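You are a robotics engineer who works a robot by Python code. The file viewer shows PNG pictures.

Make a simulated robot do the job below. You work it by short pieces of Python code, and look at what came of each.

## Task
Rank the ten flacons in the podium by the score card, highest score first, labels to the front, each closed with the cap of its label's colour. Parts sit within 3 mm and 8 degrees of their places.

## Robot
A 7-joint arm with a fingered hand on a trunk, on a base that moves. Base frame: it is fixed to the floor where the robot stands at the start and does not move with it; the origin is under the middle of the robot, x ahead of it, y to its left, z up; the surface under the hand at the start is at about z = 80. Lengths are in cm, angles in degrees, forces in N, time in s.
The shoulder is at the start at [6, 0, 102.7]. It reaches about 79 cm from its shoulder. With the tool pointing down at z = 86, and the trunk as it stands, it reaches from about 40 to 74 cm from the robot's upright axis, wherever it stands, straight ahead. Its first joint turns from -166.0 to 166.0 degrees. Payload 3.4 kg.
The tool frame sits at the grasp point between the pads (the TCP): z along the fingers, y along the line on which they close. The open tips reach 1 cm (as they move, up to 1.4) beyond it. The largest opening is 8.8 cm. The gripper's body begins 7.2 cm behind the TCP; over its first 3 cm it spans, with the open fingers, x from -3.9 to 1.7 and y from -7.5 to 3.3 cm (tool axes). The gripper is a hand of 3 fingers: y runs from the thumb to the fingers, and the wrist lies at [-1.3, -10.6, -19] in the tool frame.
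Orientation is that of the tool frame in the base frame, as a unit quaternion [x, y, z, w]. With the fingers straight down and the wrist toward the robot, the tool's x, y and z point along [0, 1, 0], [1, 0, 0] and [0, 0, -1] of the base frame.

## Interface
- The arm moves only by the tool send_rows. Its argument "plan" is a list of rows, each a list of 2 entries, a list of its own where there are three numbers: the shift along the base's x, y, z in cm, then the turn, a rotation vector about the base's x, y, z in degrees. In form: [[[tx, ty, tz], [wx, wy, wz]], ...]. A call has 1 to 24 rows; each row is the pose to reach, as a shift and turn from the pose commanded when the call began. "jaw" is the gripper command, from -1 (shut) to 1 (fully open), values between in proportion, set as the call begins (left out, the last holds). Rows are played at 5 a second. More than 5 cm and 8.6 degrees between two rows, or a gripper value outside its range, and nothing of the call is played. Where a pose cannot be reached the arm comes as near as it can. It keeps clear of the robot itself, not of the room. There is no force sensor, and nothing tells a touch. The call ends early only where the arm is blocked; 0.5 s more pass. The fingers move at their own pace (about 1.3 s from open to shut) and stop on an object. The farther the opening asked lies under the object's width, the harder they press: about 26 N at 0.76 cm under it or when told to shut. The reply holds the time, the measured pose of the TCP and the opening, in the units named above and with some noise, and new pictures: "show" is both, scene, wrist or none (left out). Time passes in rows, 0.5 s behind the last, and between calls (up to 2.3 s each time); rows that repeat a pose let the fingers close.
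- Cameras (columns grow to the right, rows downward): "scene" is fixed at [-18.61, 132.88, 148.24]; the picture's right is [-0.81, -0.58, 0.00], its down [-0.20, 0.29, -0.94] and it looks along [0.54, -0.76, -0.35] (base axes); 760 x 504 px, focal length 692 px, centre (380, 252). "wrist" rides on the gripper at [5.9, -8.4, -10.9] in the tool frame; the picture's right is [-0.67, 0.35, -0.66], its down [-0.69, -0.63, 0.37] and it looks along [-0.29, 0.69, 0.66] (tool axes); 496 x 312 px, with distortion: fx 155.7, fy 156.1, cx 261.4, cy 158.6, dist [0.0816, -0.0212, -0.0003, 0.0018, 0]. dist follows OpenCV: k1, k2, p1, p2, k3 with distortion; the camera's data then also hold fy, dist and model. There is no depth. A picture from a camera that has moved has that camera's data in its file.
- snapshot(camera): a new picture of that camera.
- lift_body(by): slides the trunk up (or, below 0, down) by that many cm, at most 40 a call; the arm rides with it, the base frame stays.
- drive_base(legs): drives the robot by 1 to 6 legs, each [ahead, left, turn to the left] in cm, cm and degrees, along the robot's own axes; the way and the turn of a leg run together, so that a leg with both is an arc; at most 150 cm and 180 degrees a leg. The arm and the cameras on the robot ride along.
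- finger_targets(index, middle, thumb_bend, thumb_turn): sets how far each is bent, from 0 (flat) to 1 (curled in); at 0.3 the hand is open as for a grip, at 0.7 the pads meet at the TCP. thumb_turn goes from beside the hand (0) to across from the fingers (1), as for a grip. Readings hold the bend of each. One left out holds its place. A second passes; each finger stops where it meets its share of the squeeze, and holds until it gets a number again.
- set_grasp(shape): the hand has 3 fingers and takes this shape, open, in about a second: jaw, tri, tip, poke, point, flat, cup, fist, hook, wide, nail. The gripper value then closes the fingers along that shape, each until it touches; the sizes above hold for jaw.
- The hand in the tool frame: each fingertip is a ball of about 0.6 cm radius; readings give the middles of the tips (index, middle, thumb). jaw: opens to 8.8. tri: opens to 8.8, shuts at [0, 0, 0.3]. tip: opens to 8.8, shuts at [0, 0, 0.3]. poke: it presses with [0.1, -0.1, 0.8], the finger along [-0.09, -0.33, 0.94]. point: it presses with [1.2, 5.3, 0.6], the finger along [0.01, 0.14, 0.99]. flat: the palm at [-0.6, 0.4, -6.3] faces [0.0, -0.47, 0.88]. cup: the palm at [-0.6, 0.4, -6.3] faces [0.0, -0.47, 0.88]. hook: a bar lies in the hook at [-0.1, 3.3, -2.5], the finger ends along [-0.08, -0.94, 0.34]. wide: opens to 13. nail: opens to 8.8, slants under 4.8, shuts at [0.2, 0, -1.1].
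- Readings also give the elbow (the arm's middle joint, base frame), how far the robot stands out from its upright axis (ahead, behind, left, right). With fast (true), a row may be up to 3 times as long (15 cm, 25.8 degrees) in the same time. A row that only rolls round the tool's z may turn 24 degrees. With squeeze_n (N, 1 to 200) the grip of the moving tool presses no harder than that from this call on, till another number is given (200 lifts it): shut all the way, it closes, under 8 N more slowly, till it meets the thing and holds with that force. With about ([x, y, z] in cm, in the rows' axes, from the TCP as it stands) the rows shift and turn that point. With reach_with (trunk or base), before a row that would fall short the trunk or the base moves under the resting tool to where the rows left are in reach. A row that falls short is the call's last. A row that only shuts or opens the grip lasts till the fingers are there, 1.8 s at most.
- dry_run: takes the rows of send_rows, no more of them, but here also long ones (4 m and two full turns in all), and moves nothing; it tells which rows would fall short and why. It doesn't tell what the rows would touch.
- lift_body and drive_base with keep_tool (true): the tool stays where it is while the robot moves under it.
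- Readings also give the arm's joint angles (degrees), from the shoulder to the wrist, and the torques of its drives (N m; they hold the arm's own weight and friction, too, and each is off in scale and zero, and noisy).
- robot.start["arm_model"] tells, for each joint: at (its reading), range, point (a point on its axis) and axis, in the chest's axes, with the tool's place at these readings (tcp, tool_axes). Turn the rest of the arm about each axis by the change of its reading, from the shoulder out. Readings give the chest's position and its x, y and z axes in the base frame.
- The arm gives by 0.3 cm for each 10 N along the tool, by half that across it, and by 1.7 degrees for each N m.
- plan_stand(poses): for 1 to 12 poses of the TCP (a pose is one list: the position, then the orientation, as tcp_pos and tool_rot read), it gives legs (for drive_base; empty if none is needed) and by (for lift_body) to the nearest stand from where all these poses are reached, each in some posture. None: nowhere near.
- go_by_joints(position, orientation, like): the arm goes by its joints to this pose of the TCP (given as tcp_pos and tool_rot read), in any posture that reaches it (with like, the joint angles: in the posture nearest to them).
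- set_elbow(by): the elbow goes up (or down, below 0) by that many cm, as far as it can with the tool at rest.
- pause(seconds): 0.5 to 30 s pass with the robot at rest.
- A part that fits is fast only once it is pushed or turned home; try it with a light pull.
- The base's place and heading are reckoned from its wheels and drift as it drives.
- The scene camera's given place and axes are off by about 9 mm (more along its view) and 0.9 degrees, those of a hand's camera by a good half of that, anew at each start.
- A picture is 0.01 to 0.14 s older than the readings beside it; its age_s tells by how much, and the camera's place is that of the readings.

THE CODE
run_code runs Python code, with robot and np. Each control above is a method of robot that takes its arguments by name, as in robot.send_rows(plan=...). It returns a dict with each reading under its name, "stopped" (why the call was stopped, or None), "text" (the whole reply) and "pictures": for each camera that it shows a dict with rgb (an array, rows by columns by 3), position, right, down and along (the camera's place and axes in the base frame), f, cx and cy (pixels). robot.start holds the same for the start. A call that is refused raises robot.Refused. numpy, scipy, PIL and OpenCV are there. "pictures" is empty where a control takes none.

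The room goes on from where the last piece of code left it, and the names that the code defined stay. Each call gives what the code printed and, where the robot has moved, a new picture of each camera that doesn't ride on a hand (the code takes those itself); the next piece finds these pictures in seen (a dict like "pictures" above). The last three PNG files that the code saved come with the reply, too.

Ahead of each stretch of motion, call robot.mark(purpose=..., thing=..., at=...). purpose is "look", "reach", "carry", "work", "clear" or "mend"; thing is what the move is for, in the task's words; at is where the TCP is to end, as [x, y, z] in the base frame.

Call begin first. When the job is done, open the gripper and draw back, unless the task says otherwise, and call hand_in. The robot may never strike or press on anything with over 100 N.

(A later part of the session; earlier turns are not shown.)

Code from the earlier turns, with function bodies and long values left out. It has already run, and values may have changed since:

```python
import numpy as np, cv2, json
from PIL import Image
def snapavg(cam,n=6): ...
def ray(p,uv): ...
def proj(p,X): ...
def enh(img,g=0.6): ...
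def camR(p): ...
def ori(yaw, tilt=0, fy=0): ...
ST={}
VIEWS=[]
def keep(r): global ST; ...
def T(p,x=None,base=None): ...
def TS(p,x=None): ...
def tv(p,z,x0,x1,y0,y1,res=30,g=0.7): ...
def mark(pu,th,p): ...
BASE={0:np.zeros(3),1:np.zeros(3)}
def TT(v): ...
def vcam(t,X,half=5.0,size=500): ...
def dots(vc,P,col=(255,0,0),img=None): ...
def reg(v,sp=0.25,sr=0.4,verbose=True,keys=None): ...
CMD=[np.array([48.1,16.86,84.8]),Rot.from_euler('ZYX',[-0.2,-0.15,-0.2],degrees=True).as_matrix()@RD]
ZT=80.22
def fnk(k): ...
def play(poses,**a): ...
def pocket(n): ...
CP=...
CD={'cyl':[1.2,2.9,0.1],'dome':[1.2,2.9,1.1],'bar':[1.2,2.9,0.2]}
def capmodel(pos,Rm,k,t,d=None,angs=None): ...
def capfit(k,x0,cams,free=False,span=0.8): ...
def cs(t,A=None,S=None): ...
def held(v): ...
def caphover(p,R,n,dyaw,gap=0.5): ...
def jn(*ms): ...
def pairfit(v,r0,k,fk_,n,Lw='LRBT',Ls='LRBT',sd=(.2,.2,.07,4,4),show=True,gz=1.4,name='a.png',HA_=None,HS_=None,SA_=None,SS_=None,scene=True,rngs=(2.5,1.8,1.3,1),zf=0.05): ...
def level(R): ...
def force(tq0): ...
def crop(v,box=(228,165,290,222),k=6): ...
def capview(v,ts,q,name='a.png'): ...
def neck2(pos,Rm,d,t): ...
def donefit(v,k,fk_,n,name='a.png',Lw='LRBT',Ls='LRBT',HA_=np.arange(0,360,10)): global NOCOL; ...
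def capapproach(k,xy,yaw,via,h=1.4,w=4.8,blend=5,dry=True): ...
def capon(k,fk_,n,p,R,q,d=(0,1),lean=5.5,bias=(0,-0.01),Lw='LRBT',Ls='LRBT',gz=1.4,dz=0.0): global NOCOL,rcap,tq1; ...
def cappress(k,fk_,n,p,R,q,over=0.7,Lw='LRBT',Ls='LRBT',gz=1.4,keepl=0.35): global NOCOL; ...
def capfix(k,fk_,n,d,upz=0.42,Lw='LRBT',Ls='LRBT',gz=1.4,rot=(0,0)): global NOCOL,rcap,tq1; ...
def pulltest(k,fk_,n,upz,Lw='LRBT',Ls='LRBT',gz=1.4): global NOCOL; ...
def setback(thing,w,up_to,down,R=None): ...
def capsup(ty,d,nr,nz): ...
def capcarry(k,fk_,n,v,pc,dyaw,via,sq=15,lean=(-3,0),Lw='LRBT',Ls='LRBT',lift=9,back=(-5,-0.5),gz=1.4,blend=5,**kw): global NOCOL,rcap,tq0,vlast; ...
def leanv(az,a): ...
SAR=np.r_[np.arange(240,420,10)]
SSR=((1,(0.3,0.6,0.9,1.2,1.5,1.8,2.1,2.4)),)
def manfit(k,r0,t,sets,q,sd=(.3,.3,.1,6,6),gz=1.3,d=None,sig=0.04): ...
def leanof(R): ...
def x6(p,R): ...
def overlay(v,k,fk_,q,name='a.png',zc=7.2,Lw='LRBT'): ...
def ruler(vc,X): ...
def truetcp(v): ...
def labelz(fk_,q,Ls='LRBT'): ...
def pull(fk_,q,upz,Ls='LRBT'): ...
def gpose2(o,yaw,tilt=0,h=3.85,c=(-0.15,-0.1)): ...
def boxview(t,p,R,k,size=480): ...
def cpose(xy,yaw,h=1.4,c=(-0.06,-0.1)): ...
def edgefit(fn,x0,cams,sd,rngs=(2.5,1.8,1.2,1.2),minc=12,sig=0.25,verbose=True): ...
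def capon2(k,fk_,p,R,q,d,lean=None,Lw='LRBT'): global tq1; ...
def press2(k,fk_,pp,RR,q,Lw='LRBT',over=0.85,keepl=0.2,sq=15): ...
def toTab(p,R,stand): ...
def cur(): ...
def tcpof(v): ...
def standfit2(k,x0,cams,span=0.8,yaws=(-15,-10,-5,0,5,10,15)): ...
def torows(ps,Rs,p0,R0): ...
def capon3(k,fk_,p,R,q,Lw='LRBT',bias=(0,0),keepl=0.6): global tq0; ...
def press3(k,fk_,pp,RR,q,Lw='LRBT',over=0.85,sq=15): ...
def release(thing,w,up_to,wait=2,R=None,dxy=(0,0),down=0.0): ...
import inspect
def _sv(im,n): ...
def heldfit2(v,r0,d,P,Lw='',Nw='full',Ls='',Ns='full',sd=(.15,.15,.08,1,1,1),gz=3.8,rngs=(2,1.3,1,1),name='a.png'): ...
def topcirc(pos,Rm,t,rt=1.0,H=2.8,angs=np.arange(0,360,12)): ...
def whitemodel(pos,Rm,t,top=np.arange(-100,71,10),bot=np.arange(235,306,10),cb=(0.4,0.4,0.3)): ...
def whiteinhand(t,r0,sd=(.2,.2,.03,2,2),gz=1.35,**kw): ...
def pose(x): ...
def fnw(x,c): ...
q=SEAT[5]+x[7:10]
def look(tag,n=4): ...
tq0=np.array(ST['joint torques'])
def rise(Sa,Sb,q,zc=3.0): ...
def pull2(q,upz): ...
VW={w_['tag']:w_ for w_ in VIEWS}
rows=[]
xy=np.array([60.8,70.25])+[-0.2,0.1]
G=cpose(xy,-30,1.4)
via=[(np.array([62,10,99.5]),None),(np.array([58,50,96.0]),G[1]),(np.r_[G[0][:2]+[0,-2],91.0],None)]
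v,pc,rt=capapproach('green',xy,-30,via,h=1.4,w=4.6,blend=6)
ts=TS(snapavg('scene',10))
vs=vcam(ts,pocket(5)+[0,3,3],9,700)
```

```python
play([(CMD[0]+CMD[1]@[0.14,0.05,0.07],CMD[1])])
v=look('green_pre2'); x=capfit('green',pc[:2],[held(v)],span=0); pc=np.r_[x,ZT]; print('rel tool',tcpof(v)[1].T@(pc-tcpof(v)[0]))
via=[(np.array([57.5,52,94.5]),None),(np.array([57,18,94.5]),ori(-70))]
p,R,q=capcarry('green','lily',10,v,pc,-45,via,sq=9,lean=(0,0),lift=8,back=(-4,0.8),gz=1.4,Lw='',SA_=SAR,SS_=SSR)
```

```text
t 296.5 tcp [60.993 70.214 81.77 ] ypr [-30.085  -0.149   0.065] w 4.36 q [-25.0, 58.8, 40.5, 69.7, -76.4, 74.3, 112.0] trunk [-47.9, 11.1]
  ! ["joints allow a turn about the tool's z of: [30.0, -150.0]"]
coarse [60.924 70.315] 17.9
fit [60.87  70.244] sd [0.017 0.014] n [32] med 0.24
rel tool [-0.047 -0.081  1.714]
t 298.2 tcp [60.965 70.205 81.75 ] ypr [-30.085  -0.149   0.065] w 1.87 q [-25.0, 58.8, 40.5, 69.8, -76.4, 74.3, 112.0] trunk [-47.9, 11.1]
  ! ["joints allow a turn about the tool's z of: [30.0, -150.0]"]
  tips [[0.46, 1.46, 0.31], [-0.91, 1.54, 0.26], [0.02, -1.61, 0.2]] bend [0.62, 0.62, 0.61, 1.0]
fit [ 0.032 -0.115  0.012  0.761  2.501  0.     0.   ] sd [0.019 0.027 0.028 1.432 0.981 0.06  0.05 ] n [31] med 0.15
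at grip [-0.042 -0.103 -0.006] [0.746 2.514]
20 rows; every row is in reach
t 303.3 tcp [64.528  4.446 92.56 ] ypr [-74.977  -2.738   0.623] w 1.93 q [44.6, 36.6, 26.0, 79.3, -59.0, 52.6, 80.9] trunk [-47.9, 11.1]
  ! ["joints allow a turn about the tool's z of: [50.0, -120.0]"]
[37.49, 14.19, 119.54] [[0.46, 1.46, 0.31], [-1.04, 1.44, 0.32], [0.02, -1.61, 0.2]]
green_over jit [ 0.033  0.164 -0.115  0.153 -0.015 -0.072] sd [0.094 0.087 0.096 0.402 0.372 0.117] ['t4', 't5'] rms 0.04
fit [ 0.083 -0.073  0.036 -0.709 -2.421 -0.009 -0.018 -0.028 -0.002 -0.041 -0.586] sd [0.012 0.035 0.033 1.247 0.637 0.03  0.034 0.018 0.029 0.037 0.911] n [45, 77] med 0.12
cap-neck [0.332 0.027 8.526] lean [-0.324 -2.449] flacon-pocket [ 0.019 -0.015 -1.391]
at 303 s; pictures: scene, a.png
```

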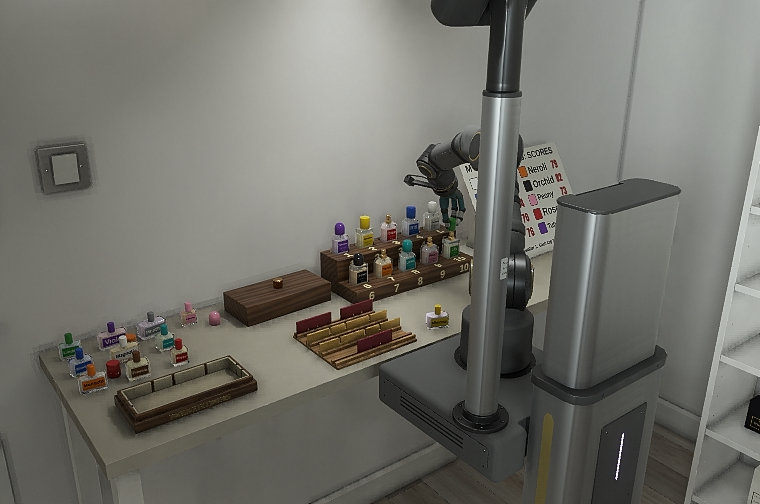

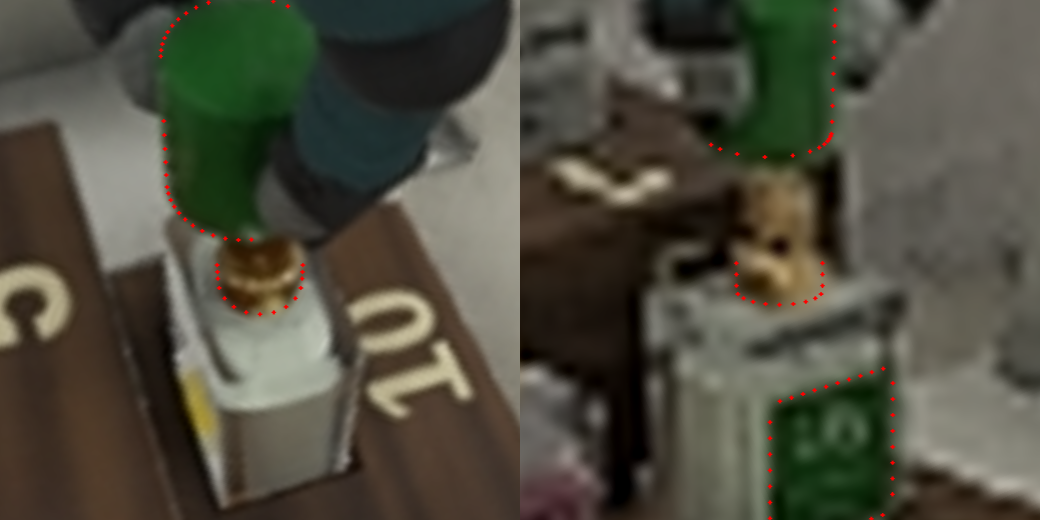

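```python
pp,RR,F=capon3('green','lily',p,R,q,Lw='',bias=(0,0),keepl=0.2)
```

```text
t 304.7 tcp [64.254  4.351 90.51 ] ypr [-74.83   -1.852  -1.115] w 1.94 q [44.9, 39.1, 26.8, 79.5, -61.3, 53.2, 81.9] trunk [-47.9, 11.1]
  ! ["joints allow a turn about the tool's z of: [50.0, -120.0]"]
landed F [ 0.884 -0.172  3.049]
t 305.8 tcp [64.375  4.399 89.92 ] ypr [-74.832  -1.623  -1.119] w 1.92 q [44.7, 39.6, 26.6, 79.6, -61.7, 52.8, 82.5] trunk [-47.9, 11.1]
  ! ["joints allow a turn about the tool's z of: [50.0, -120.0]"]
[[0.56, 1.61, 0.39], [-0.95, 1.5, 0.27], [0.08, -1.68, 0.28]] F [ 1.678 -0.68  -0.676]
cap if rigid [0.049 0.065 5.953]
at 306 s; pictures: scene, a.png
```

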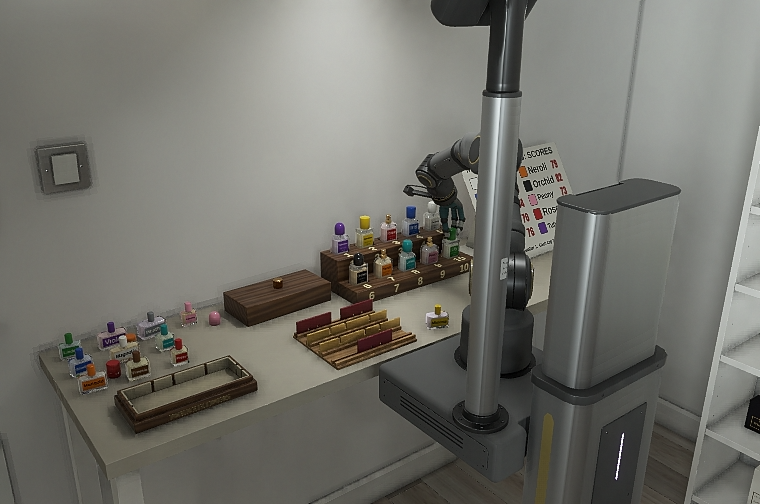

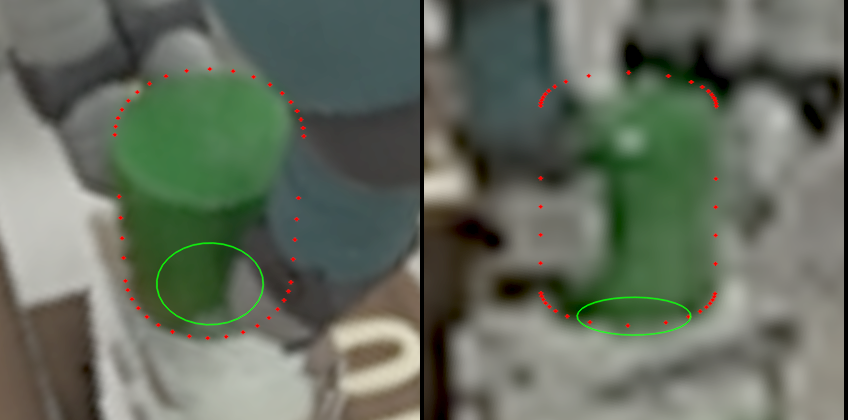

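```python
F=press3('green','lily',pp,RR,q,Lw='',over=0.7)
if F[2]>7: dz=pull2(q,1.05)
```

```text
t 307.0 tcp [64.331  4.406 89.53 ] ypr [-74.949  -1.962  -0.767] w 1.76 q [44.5, 39.8, 26.1, 79.9, -62.2, 52.0, 83.2] trunk [-47.9, 11.1]
  ! ["joints allow a turn about the tool's z of: [50.0, -120.0]"]
[[0.43, 1.45, 0.32], [-0.88, 1.37, 0.29], [0.05, -1.43, 0.26]] F [ 2.493  0.815 11.831]
cap if rigid [0.045 0.022 5.655]
t 308.0 tcp [64.223  4.247 89.92 ] ypr [-74.831  -1.738  -1.117] w 1.69 q [44.7, 39.3, 26.2, 79.8, -61.4, 52.6, 82.3] trunk [-47.9, 11.1]
  ! ["joints allow a turn about the tool's z of: [50.0, -120.0]"]
flacon rose by [0.06 0.12 0.84] F [ 2.684 -1.895 -3.498]
at 308 s; pictures: scene, b.png, c.png
```

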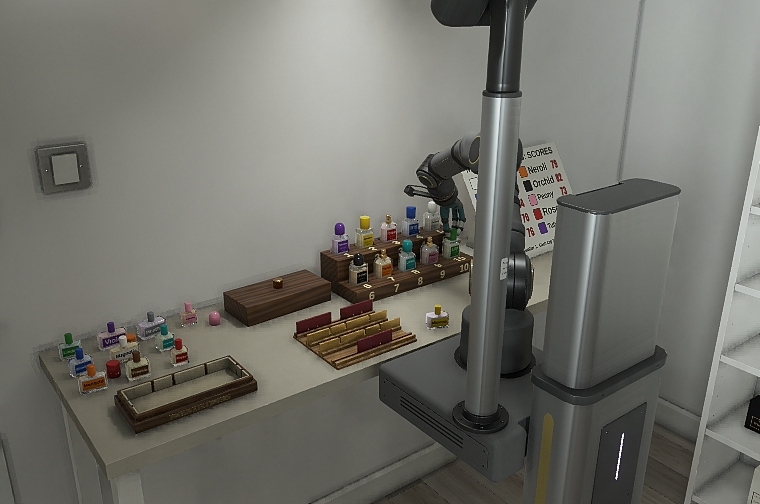

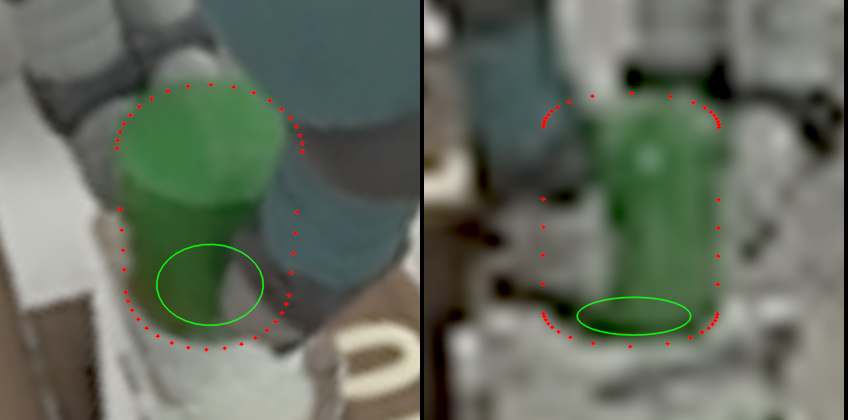

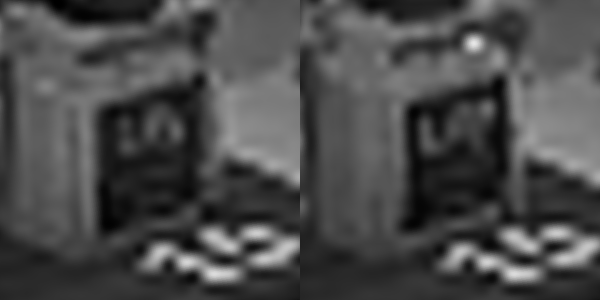

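```python
Sa=TS(snapavg('scene',12)); z0=labelz('lily',q)
play([(CMD[0]+[0,0,0.25],CMD[1])])
Sb=TS(snapavg('scene',12)); print(np.round(rise(Sa,Sb,q),2),z0,labelz('lily',q),force(tq0))
```

```text
t 308.8 tcp [64.089  4.478 90.3  ] ypr [-74.831  -1.738  -1.117] w 1.69 q [44.7, 39.0, 26.4, 79.6, -61.0, 52.9, 81.9] trunk [-47.9, 11.1]
  ! ["joints allow a turn about the tool's z of: [50.0, -120.0]"]
[ 0.38 -0.04  0.91] 0.05414747131805399 0.4534325026320112 [ 1.902 -0.595 -3.01 ]
at 309 s; pictures: scene, c.png
```

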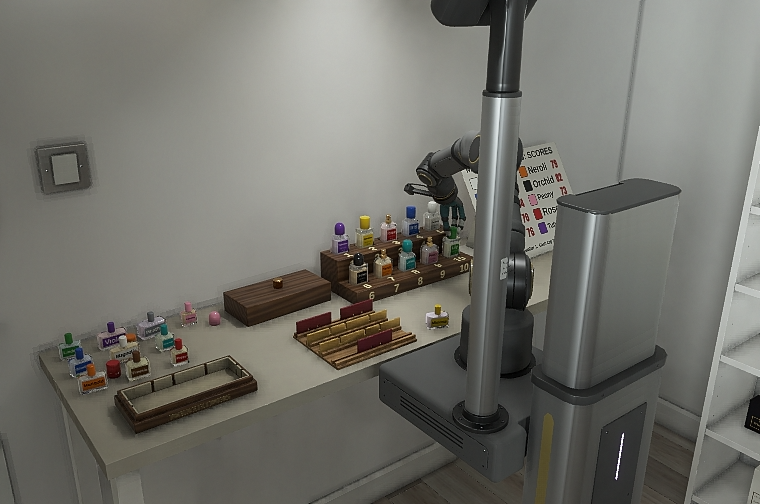

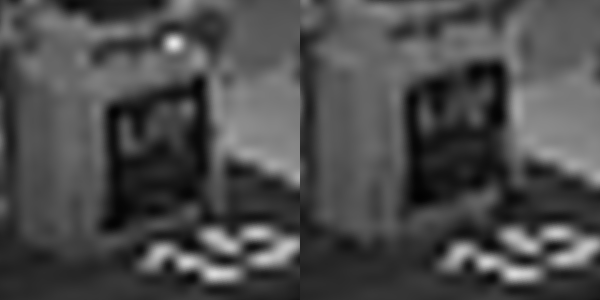

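```python
VW={w_['tag']:w_ for w_ in VIEWS}
ts=TS(snapavg('scene',10))
a=tv(ts,ZT,60,80,58,82,res=30); b=tv(TT(VW['lily_hover']),ZT,60,80,58,82,res=30)
_sv(np.hstack([np.asarray(a),np.asarray(b)]),'a.png')
_sv(tv(TT(VW['green_pre2']),ZT,60,80,58,82,res=30),'b.png')
```

```text
at 309 s; pictures: a.png, b.png
```

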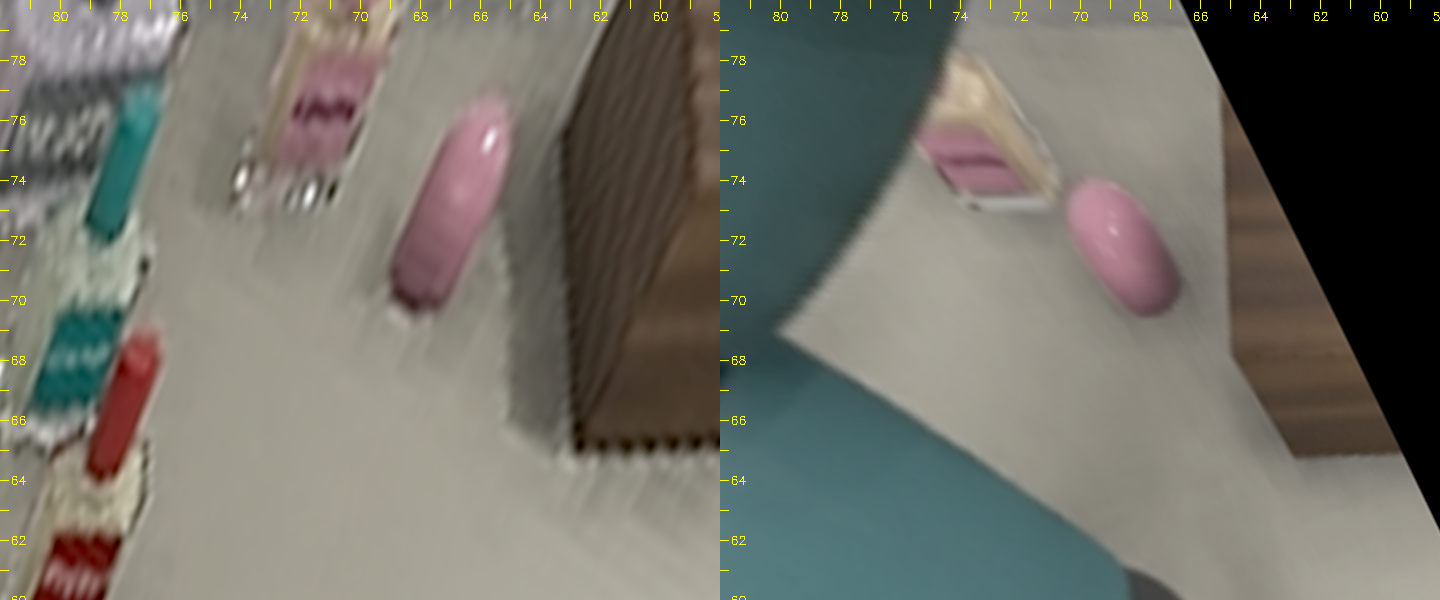

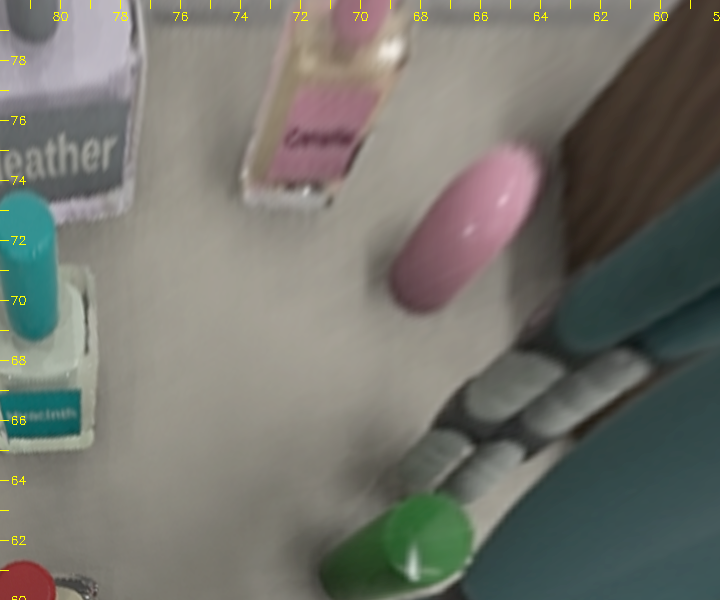

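```python
play([(CMD[0]-[0,0,0.55],CMD[1])])
release('green cap',4.3,93.2)
vd=look('green_done',8)
xy=np.array([70.68,67.97])+[-0.2,0.08]; G=cpose(xy,-12,1.15)
via=[(np.array([58,11,95.0]),ori(-68)),(np.array([58,44,95.5]),ori(-20)),(np.r_[G[0][:2]+[-1.5,-1],92.0],G[1])]
v,pc,rt=capapproach('pink',xy,-12,via,h=1.15,w=4.4,blend=6)
```

```text
t 310.3 tcp [64.127  4.322 89.74 ] ypr [-74.832  -1.85   -1.   ] w 1.64 q [44.5, 39.4, 26.0, 79.9, -61.4, 52.3, 82.5] trunk [-47.9, 11.1]
  ! ["joints allow a turn about the tool's z of: [50.0, -120.0]"]
t 312.8 tcp [64.161  4.312 93.25 ] ypr [-74.832  -1.85   -1.   ] w 4.25 q [45.1, 37.0, 27.2, 77.2, -58.0, 55.6, 77.6] trunk [-47.9, 11.1]
  ! ["joints allow a turn about the tool's z of: [50.0, -110.0]"]
20 rows; every row is in reach
t 317.9 tcp [70.772 67.98  81.61 ] ypr [-12.23   0.     0.  ] w 4.26 q [-18.6, 65.5, 39.7, 55.9, -77.9, 59.2, 83.3] trunk [-47.9, 11.1]
  ! ["joints allow a turn about the tool's z of: [20.0, -90.0]"]
[52.73, 31.56, 109.09]
coarse [70.58 67.95] 12.1
fit [70.557 67.997] sd [0.012 0.014] n [38] med 0.2
coarse [70.557 67.997] 10.9
fit [70.541 67.992] sd [0.015 0.016] n [25] med 0.17
rel tool [ 0.001 -0.103  1.444]
at 318 s; pictures: scene, a.png
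```

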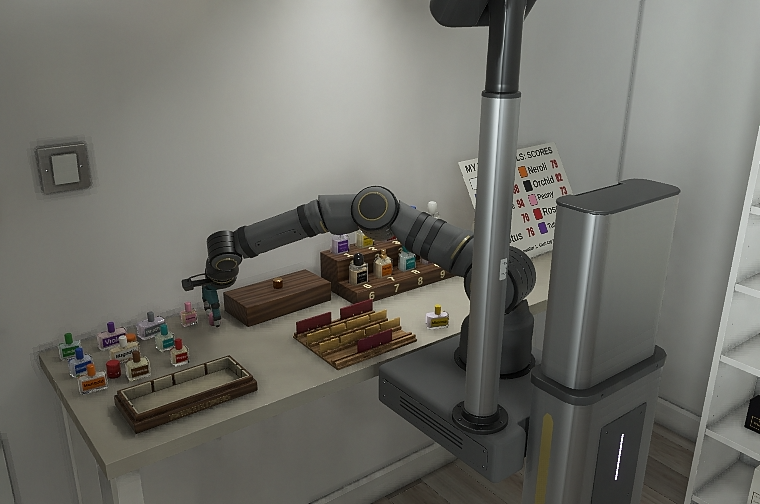

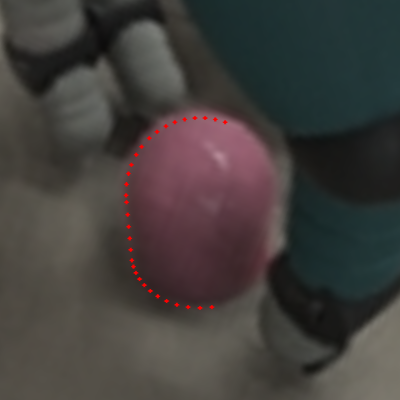

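```python
v=look('pink_pre2',10); t=TT(v)
tt=cs(t,np.arange(20,320,8),((-1,(0.3,0.6,0.9,1.2,1.5)),))
xf=edgefit(lambda x,t: capmodel(np.r_[x[:2],ZT],np.eye(3),'pink',t,np.r_[x[2:5],0.12]),np.r_[pc[:2],1.17,2.77,1.2],[tt],[1,1,.1,.2,.2],minc=4,rngs=(2.5,2,1.5,1.2))
vc=vcam(t,pc+[0,0,1.4],2.4,600)
_sv(np.hstack([np.asarray(enh(dots(vc,capmodel(pc,np.eye(3),'pink',t)[0]),0.6)),np.asarray(enh(dots(vc,capmodel(np.r_[xf[:2],ZT],np.eye(3),'pink',t,np.r_[xf[2:5],0.12])[0]),0.6))]),'a.png')
```

```text
fit [70.561 67.929  1.186  2.951  1.009] sd [0.017 0.029 0.022 0.057 0.161] n [37] med 0.15
at 318 s; pictures: a.png
```

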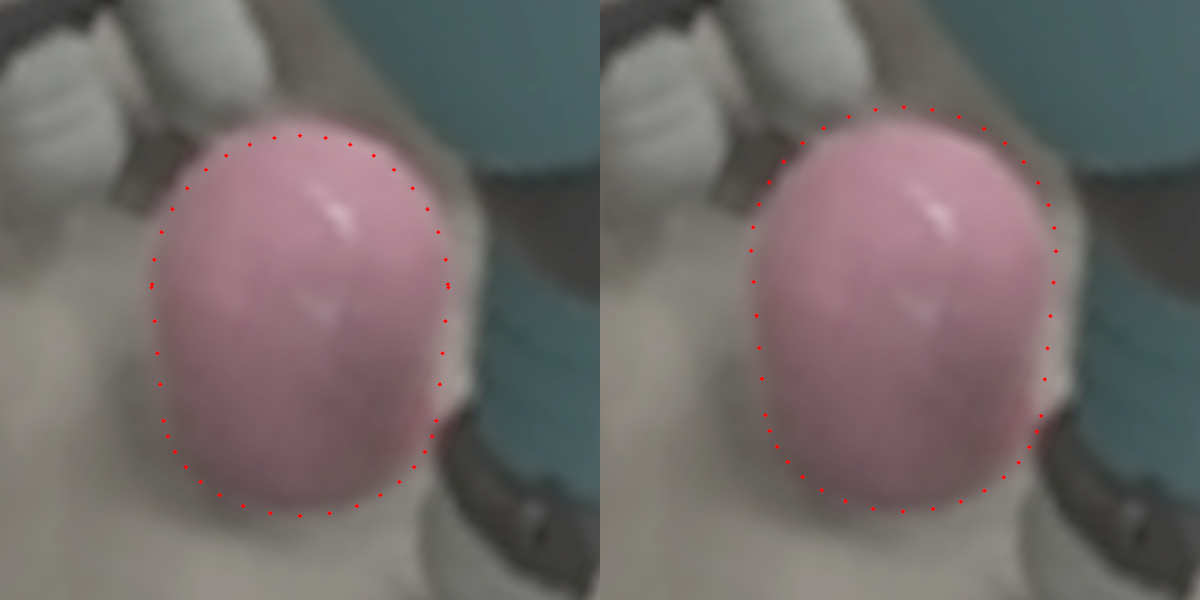

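```python
CD['dome']=[1.18,2.92,1.05,0.12]; pc=np.r_[70.57,67.92,ZT]; print('rel tool',tcpof(v)[1].T@(pc-tcpof(v)[0]))
via=[(np.array([60,52,95.0]),ori(-20)),(np.array([57,24,95.0]),ori(-70))]
p,R,q=capcarry('pink','peony',9,v,pc,-63,via,sq=9,lean=(0,0),lift=9,back=(-4,0.8),gz=1.15,Lw='',SA_=SAR,SS_=SSR)
```

```text
rel tool [-0.063 -0.06   1.444]
t 319.8 tcp [70.788 68.1   81.54 ] ypr [-12.23   0.     0.  ] w 1.33 q [-18.5, 65.5, 39.7, 56.0, -77.9, 59.2, 83.2] trunk [-47.9, 11.1]
  ! ["joints allow a turn about the tool's z of: [20.0, -90.0]"]
  tips [[0.63, 1.27, 0.42], [-0.93, 1.33, 0.34], [0.04, -1.62, 0.31]] bend [0.62, 0.64, 0.63, 1.0]
fit [-0.049  0.046 -0.001 -0.402  0.232  0.     0.   ] sd [0.033 0.029 0.03  1.6   1.588 0.06  0.05 ] n [17] med 0.24
at grip [0.034 0.046 0.055] [-0.417  0.031]
19 rows; every row is in reach
t 325.0 tcp [64.384 11.715 91.96 ] ypr [-75.077   0.007   0.344] w 1.27 q [42.2, 32.6, 31.5, 87.0, -59.4, 57.4, 88.8] trunk [-47.9, 11.1]
  ! ["joints allow a turn about the tool's z of: [60.0, -140.0]"]
[37.85, 15.64, 121.04] [[0.58, 1.21, 0.43], [-1.08, 1.29, 0.34], [-0.05, -1.64, 0.35]]
pink_over jit [-0.049  0.239 -0.033  0.077  0.031  0.109] sd [0.093 0.051 0.077 0.25  0.375 0.077] ['t3', 't4', 't5'] rms 0.43
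fit [ 0.025 -0.002  0.006  0.689 -0.848 -0.045 -0.025  0.003 -0.06  -0.004  0.457] sd [0.015 0.035 0.036 1.566 1.182 0.033 0.035 0.019 0.028 0.037 1.016] n [44, 68] med 0.17
cap-neck [0.242 0.271 8.24 ] lean [ 0.787 -0.844] flacon-pocket [-0.002  0.055 -1.354]
at 325 s; pictures: scene, a.png
```

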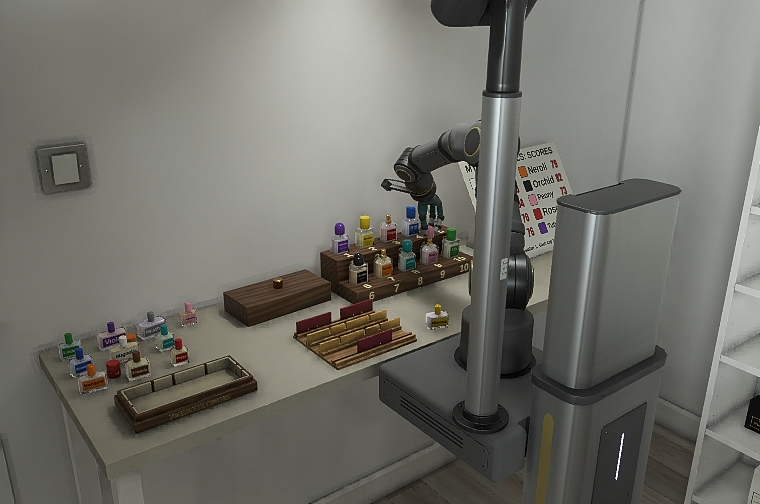

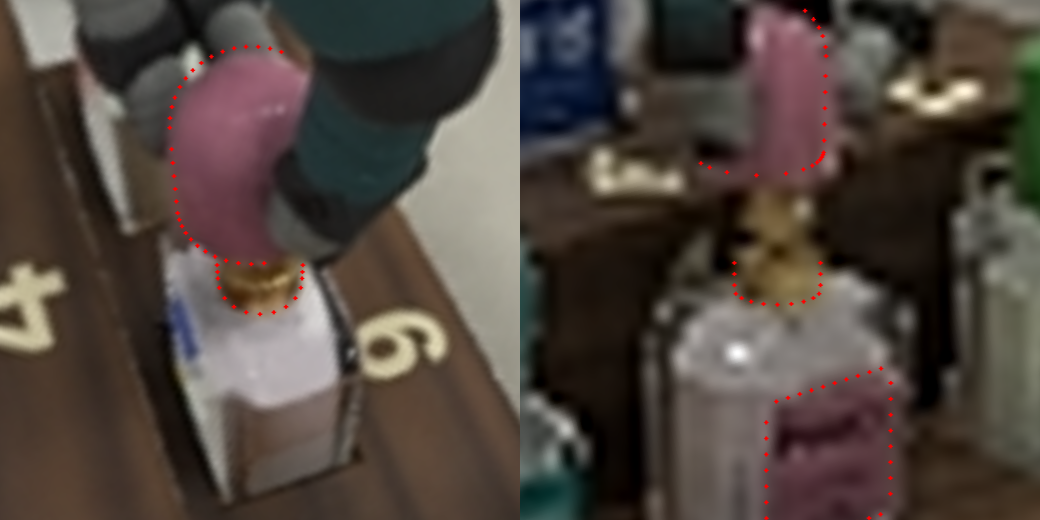

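```python
pp,RR,F=capon3('pink','peony',p,R,q,Lw='',bias=(0,0),keepl=0.6)
```

```text
t 326.3 tcp [64.116 11.465 90.32 ] ypr [-75.077   0.009   0.458] w 1.29 q [42.0, 33.4, 30.2, 88.9, -60.9, 55.1, 90.9] trunk [-47.9, 11.1]
  ! ["joints allow a turn about the tool's z of: [60.0, -140.0]"]
landed F [ 0.537 -0.541  3.426]
t 327.5 tcp [64.172 11.555 89.75 ] ypr [-75.077   0.004   0.229] w 1.44 q [41.8, 33.9, 29.8, 89.1, -61.3, 54.6, 91.5] trunk [-47.9, 11.1]
  ! ["joints allow a turn about the tool's z of: [60.0, -140.0]"]
[[0.48, 1.32, 0.37], [-0.88, 1.31, 0.36], [0.0, -1.64, 0.27]] F [ 2.037 -0.705 -0.658]
cap if rigid [-0.06  -0.049  5.991]
at 328 s; pictures: scene, a.png
```

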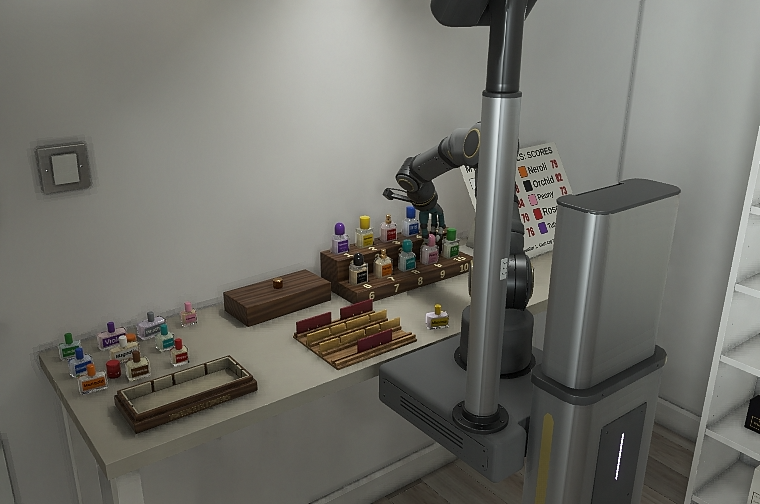

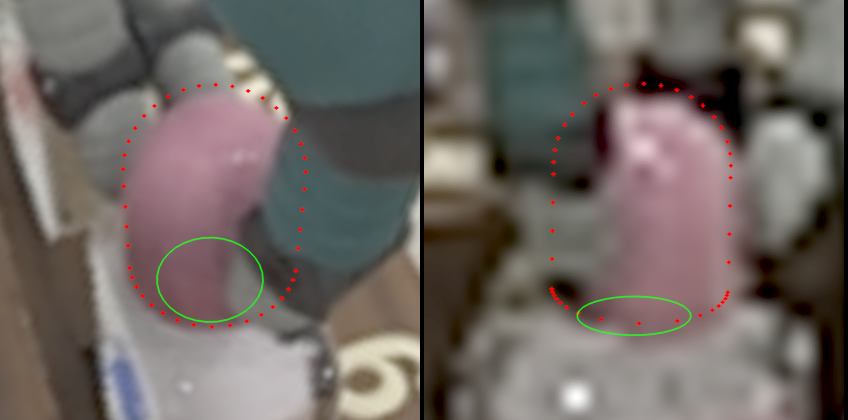

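```python
pp=pp-[0,0,0.1]
F=press3('pink','peony',pp,RR,q,Lw='',over=0.8)
if F[2]>7: dz=pull2(q,1.3)
```

```text
t 328.7 tcp [64.228 11.677 89.52 ] ypr [-75.078  -0.337   0.35 ] w 1.35 q [42.6, 34.4, 31.1, 89.6, -63.0, 54.6, 92.8] trunk [-47.9, 11.1]
  ! ["joints allow a turn about the tool's z of: [70.0, -150.0]"]
[[0.47, 1.18, 0.39], [-0.91, 1.19, 0.27], [-0.04, -1.63, 0.34]] F [ 5.296 -1.872 11.483]
cap if rigid [-0.042  0.053  5.728]
t 329.8 tcp [64.145 11.474 90.16 ] ypr [-75.077   0.007   0.344] w 1.3 q [43.0, 33.7, 31.4, 89.1, -61.7, 55.3, 91.3] trunk [-47.9, 11.1]
  ! ["joints allow a turn about the tool's z of: [60.0, -140.0]"]
flacon rose by [ 0.38 -0.02  0.9 ] F [ 3.086 -1.82  -3.22 ]
at 330 s; pictures: scene, b.png, c.png
```

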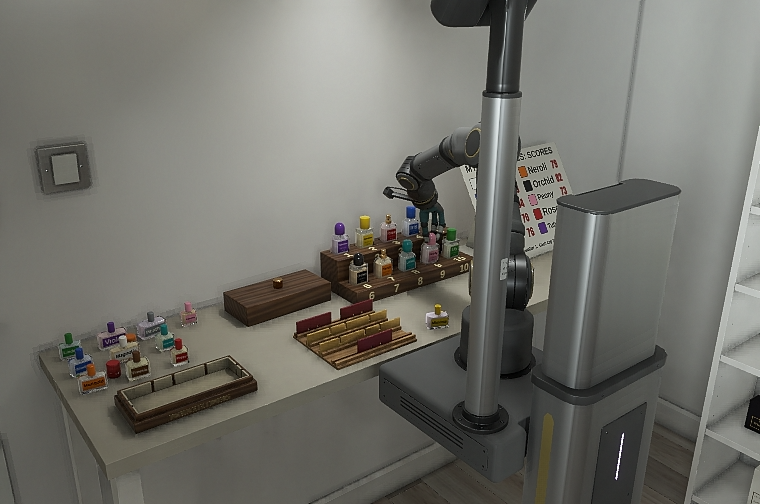

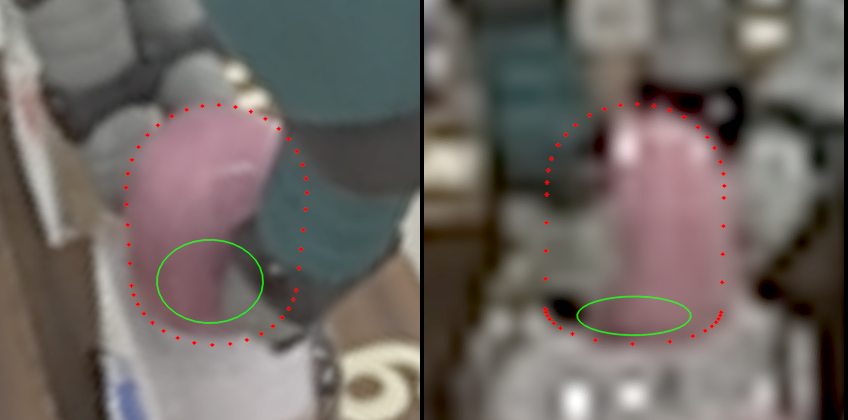

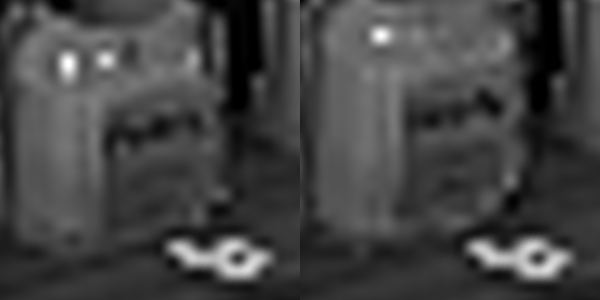

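```python
print(ST['text'])
VW={w_['tag']:w_ for w_ in VIEWS}
ts=TS(snapavg('scene',12)); Sx=ts
for k,x0 in (('orange',(70.7,86.4)),('red',(62.1,92.4))):
    for tg_ in ['peony_h','peony_pre','green_pre2','pink_pre2','gard_hover','gard_pre','lily_hover']:
        t=TT(VW[tg_]); d_=np.r_[x0,81.6]-t['position']; print(k,tg_,np.round(np.atleast_2d(proj(t,np.r_[x0,81.6]))[0]),round(d_@t['along']/np.linalg.norm(d_),2))
ims=[vcam(c,np.array([66,89,82.5]),13,800)['rgb'] for c in (ts,TT(VW['peony_h']))]
_sv(np.hstack(ims),'a.png')
ims=[vcam(TT(VW[g_]),np.array([66,89,82.5]),13,530)['rgb'] for g_ in ('peony_pre','green_pre2','gard_hover')]
_sv(np.hstack(ims),'b.png')
```

```text
time_s: 329.8
tcp_pos: [64.82, -8.02, 90.16]
tool_rot: [1.0, -0.019, 0.003, 0.0]
width: 1.3
shape: jaw
bend: [0.64, 0.65, 0.62, 1.0]
fingertips: [[0.47, 1.18, 0.39], [-0.91, 1.19, 0.27], [-0.01, -1.52, 0.34]]
joint angles: [43.0, 33.7, 31.4, 89.1, -61.7, 55.3, 91.3]
joint torques: [0.33, -10.8, 1.41, -5.14, -0.46, -0.15, 0.1]
elbow: [37.85, 15.41, 120.63]
joints allow a turn about the tool's z of: [60.0, -140.0]
trunk travel left (down, up): [-47.9, 11.1]
robot x, y, heading: [22.23, 30.6, -16.7]
stands out: [57.1, 25.5, 27.3, 29.5]
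chest position: [21.93, 30.88, 100.65]
chest axes: [[0.9573, -0.2892, 0.0], [0.2892, 0.9573, -0.0001], [0.0, 0.0001, 1.0]]
orange peony_h [217. 123.] 0.94
orange peony_pre [230.  97.] 0.92
orange green_pre2 [ 38. -10.] 0.5
orange pink_pre2 [-7. 24.] 0.4
orange gard_hover [362. 181.] 0.84
orange gard_pre [383. 165.] 0.8
orange lily_hover [350. 181.] 0.87
red peony_h [150. 129.] 0.81
red peony_pre [152.  95.] 0.79
red green_pre2 [81616. 19006.] 0.13
red pink_pre2 [-24137995.  -4283205.] -0.04
red gard_hover [333. 147.] 0.91
red gard_pre [348. 130.] 0.87
red lily_hover [323. 146.] 0.93
at 330 s; pictures: a.png, b.png
```

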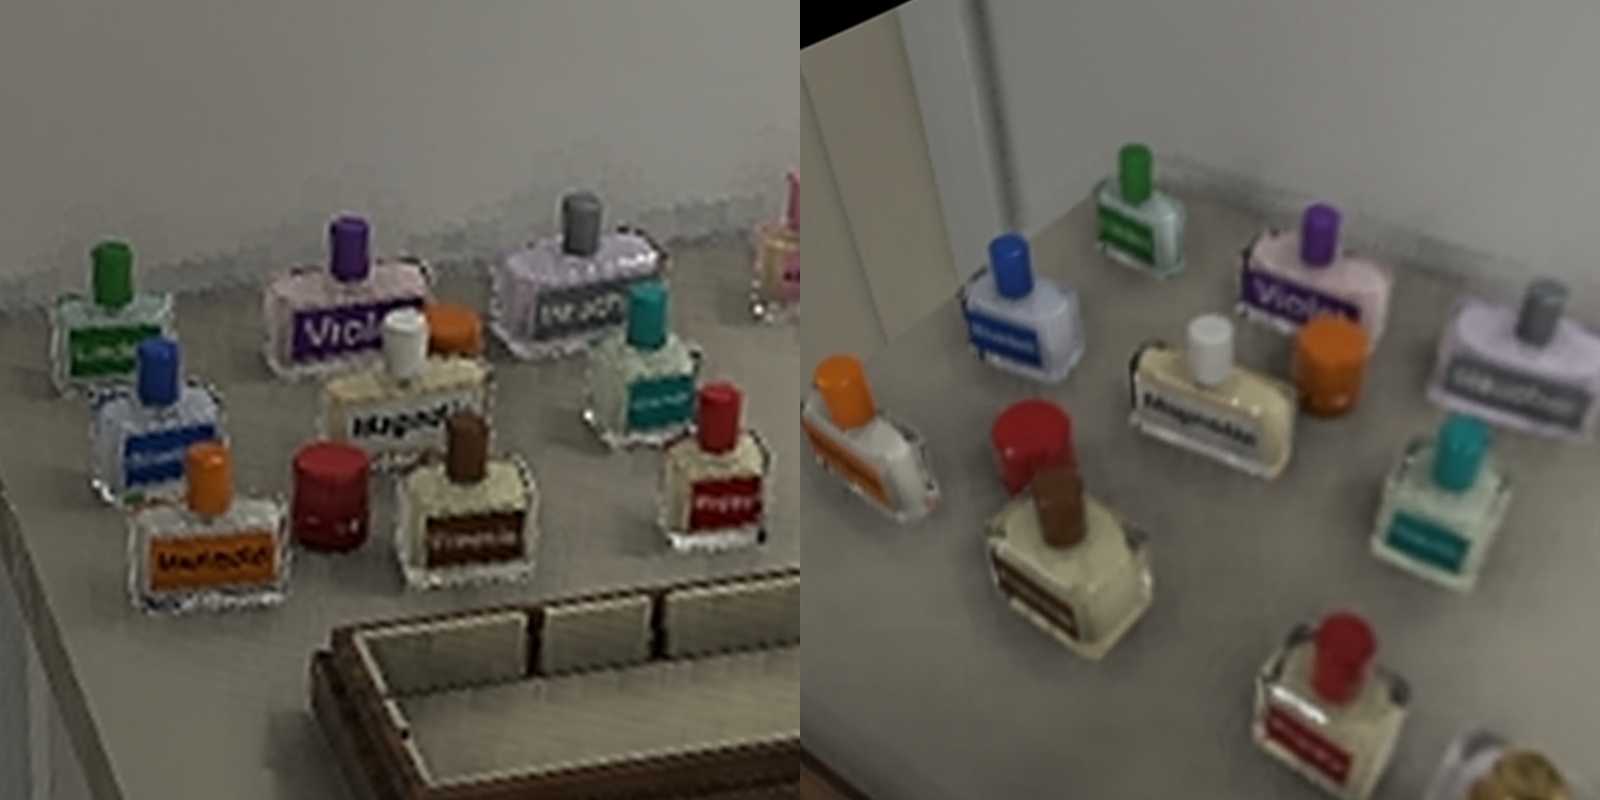

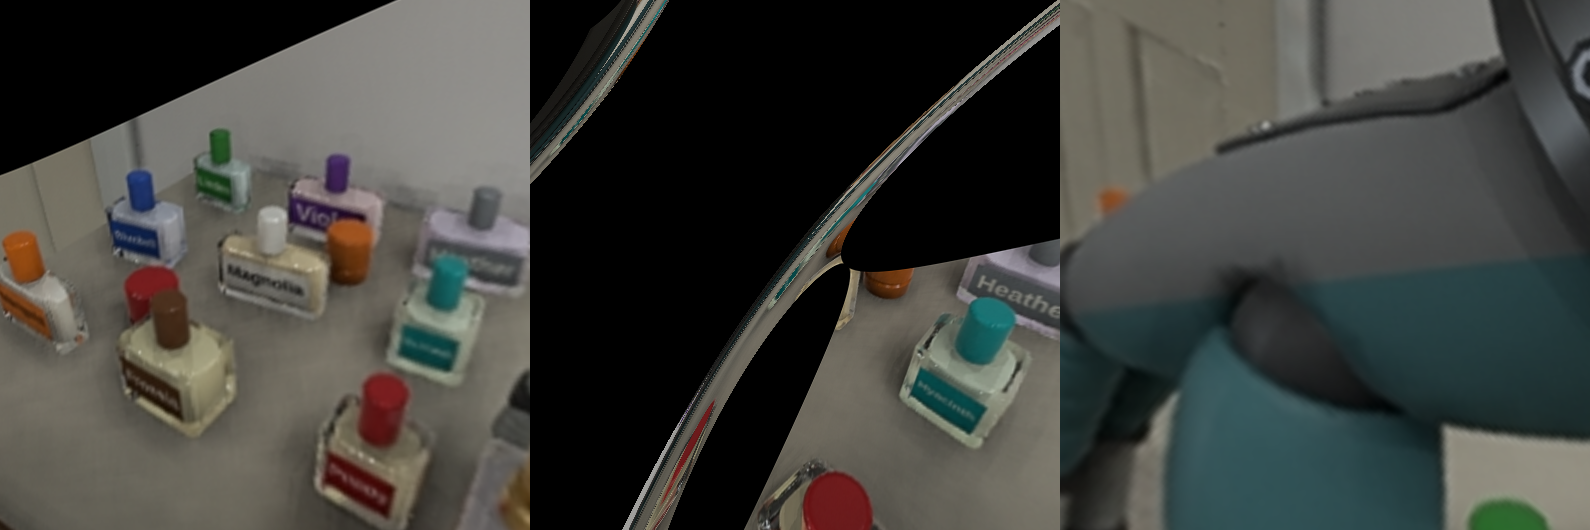

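```python
A_=vcam(Sx,np.array([66,89,82.5]),13,800); B_=vcam(TT(VW['peony_h']),np.array([66,89,82.5]),13,800)
def tri2(a,b):
    M=np.zeros((3,3)); y=np.zeros(3); L=[]
    for c,u in ((A_,a),(B_,b)):
        d=np.ravel(ray(c,np.array([u],float))); d=d/np.linalg.norm(d); Q=np.eye(3)-np.outer(d,d); M+=Q; y+=Q@c['position']; L.append((Q,c['position']))
    X=np.linalg.solve(M,y); return X,np.linalg.norm(L[0][0]@(X-L[0][1]))*2
MT={'linden':((112,246),(335,151)),'violet':((350,221),(522,212)),'heather':((581,198),(749,287)),'bluebell':((158,343),(209,243)),'magnolia':((404,316),(410,325)),'hyacinth':((647,290),(667,430)),'marigold':((208,451),(38,366)),'freesia':((466,422),(258,479)),'poppy':((719,390),(545,633)),'orangecap':((447,315),(533,340)),'redcap':((331,459),(231,424))}
for k_,(a,b) in MT.items():
    X,e=tri2(a,b); print(k_,np.round(X-[0,0,ZT],2),round(e,2))
def onz(c,u,z):
    d=np.ravel(ray(c,np.array([u],float))); return c['position']+d*(z-c['position'][2])/d[2]
for n_,c,u in (('magn FR',B_,(475,479)),('magn BR',B_,(492,461)),('magn FL',B_,(333,428)),('frees FR',B_,(295,660)),('frees BR',B_,(352,595)),('hya FR',B_,(672,592)),('hya FL',B_,(572,553)),('marig FR',B_,(108,525)),('marig BR',B_,(142,500)),('heather FL',B_,(630,405)),('heather FR',B_,(795,443)),('blue FR',B_,(258,383)),('violet FL sc',A_,(283,380)),('marig FR sc',A_,(288,600)),('frees FL sc',A_,(413,593))):
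    print(n_,np.round(onz(c,u,ZT),2))
```

```text
linden [73.73 96.9   5.22] 0.0
violet [73.65 88.77  5.28] 0.07
heather [73.6  80.7   5.28] 0.14
bluebell [66.36 96.88  5.17] 0.11
magnolia [66.31 88.81  5.19] 0.14
hyacinth [66.31 80.64  5.16] 0.18
marigold [58.95 96.9   5.1 ] 0.27
freesia [59.02 88.8   5.05] 0.37
poppy [58.97 80.63  5.1 ] 0.31
orangecap [70.1  86.32  3.1 ] 0.01
redcap [61.74 92.39  2.8 ] 0.23
magn FR [66.14 86.12 80.22]
magn BR [67.14 86.02 80.22]
magn FL [65.51 91.45 80.22]
frees FR [57.65 87.12 80.22]
frees BR [60.25 86.99 80.22]
hya FR [65.44 79.06 80.22]
hya FL [65.13 82.15 80.22]
marig FR [58.22 94.97 80.22]
marig BR [59.54 94.78 80.22]
heather FL [72.18 83.13 80.22]
heather FR [73.49 77.63 80.22]
blue FR [65.89 95.11 80.22]
violet FL sc [72.77 91.34 80.22]
marig FR sc [57.93 94.63 80.22]
frees FL sc [57.4  90.78 80.22]
at 330 s; pictures: none, as the robot has not moved
```

```python
play([(CMD[0]-[0,0,0.45],CMD[1])])
release('pink cap',4.3,95.5)
vd=look('pink_done',8); reg(vd)
print('before',cur()[0],CMD[0])
mark('reach','orange cap',[70.4,86.4,81.9])
rr=keep(robot.drive_base(legs=[[0,17,0]])); print(rr['text'])
STAND=3; BASE[3]=np.array(BASE[2]).copy()
v=look('C_first',8); reg(v,sp=0.6,sr=0.6)
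print('cur',cur()[0],'tcpof',tcpof(v)[0],BASE)
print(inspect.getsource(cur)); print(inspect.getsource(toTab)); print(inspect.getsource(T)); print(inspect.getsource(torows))
_sv(np.asarray(Image.fromarray(np.clip(v['rgb'],0,255).astype(np.uint8)).resize((1488,936),Image.LANCZOS)),'b.png')
```

```text
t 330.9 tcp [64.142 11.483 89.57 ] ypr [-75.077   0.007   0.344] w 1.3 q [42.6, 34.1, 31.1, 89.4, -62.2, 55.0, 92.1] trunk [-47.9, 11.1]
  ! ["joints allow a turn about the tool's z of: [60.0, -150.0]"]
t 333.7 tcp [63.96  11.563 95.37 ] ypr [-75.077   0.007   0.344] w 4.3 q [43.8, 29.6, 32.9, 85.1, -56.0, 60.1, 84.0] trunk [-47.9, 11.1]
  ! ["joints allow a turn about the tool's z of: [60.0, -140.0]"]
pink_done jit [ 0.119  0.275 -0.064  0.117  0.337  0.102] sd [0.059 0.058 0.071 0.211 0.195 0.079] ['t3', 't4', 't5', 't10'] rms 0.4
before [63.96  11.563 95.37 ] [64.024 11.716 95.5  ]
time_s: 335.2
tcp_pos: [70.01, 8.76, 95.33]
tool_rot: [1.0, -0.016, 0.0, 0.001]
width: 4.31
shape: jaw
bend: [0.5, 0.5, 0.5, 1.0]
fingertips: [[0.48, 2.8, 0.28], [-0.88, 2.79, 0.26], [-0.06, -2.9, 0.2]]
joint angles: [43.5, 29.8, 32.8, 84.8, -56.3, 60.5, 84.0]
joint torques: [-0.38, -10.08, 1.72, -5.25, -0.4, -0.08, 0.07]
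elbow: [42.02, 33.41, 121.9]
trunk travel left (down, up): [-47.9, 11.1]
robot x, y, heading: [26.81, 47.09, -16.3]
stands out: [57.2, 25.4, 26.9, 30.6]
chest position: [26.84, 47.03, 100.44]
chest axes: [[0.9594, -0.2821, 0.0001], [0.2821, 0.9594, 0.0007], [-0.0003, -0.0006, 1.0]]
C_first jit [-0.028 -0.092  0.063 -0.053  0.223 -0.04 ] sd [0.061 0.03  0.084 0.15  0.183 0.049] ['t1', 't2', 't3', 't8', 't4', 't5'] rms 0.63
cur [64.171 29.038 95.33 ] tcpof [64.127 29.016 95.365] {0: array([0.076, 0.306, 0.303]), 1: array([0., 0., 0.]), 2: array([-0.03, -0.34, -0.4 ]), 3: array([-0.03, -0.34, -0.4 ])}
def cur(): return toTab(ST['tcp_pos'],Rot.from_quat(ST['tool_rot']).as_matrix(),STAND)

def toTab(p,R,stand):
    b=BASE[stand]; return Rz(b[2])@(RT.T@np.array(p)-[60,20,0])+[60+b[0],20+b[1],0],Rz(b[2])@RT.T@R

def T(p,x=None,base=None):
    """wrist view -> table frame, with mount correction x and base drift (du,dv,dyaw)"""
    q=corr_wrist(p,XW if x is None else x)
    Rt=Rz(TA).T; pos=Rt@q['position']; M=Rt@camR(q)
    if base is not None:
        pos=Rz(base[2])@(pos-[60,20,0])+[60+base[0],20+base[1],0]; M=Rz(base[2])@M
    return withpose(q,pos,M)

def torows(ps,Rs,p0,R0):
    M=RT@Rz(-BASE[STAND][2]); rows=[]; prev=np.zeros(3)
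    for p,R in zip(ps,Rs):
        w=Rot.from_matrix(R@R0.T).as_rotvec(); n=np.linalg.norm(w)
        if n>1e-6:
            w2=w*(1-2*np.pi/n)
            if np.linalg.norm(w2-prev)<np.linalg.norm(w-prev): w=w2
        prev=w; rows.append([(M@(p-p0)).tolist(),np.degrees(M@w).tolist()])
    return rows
at 335 s; pictures: scene, b.png
```

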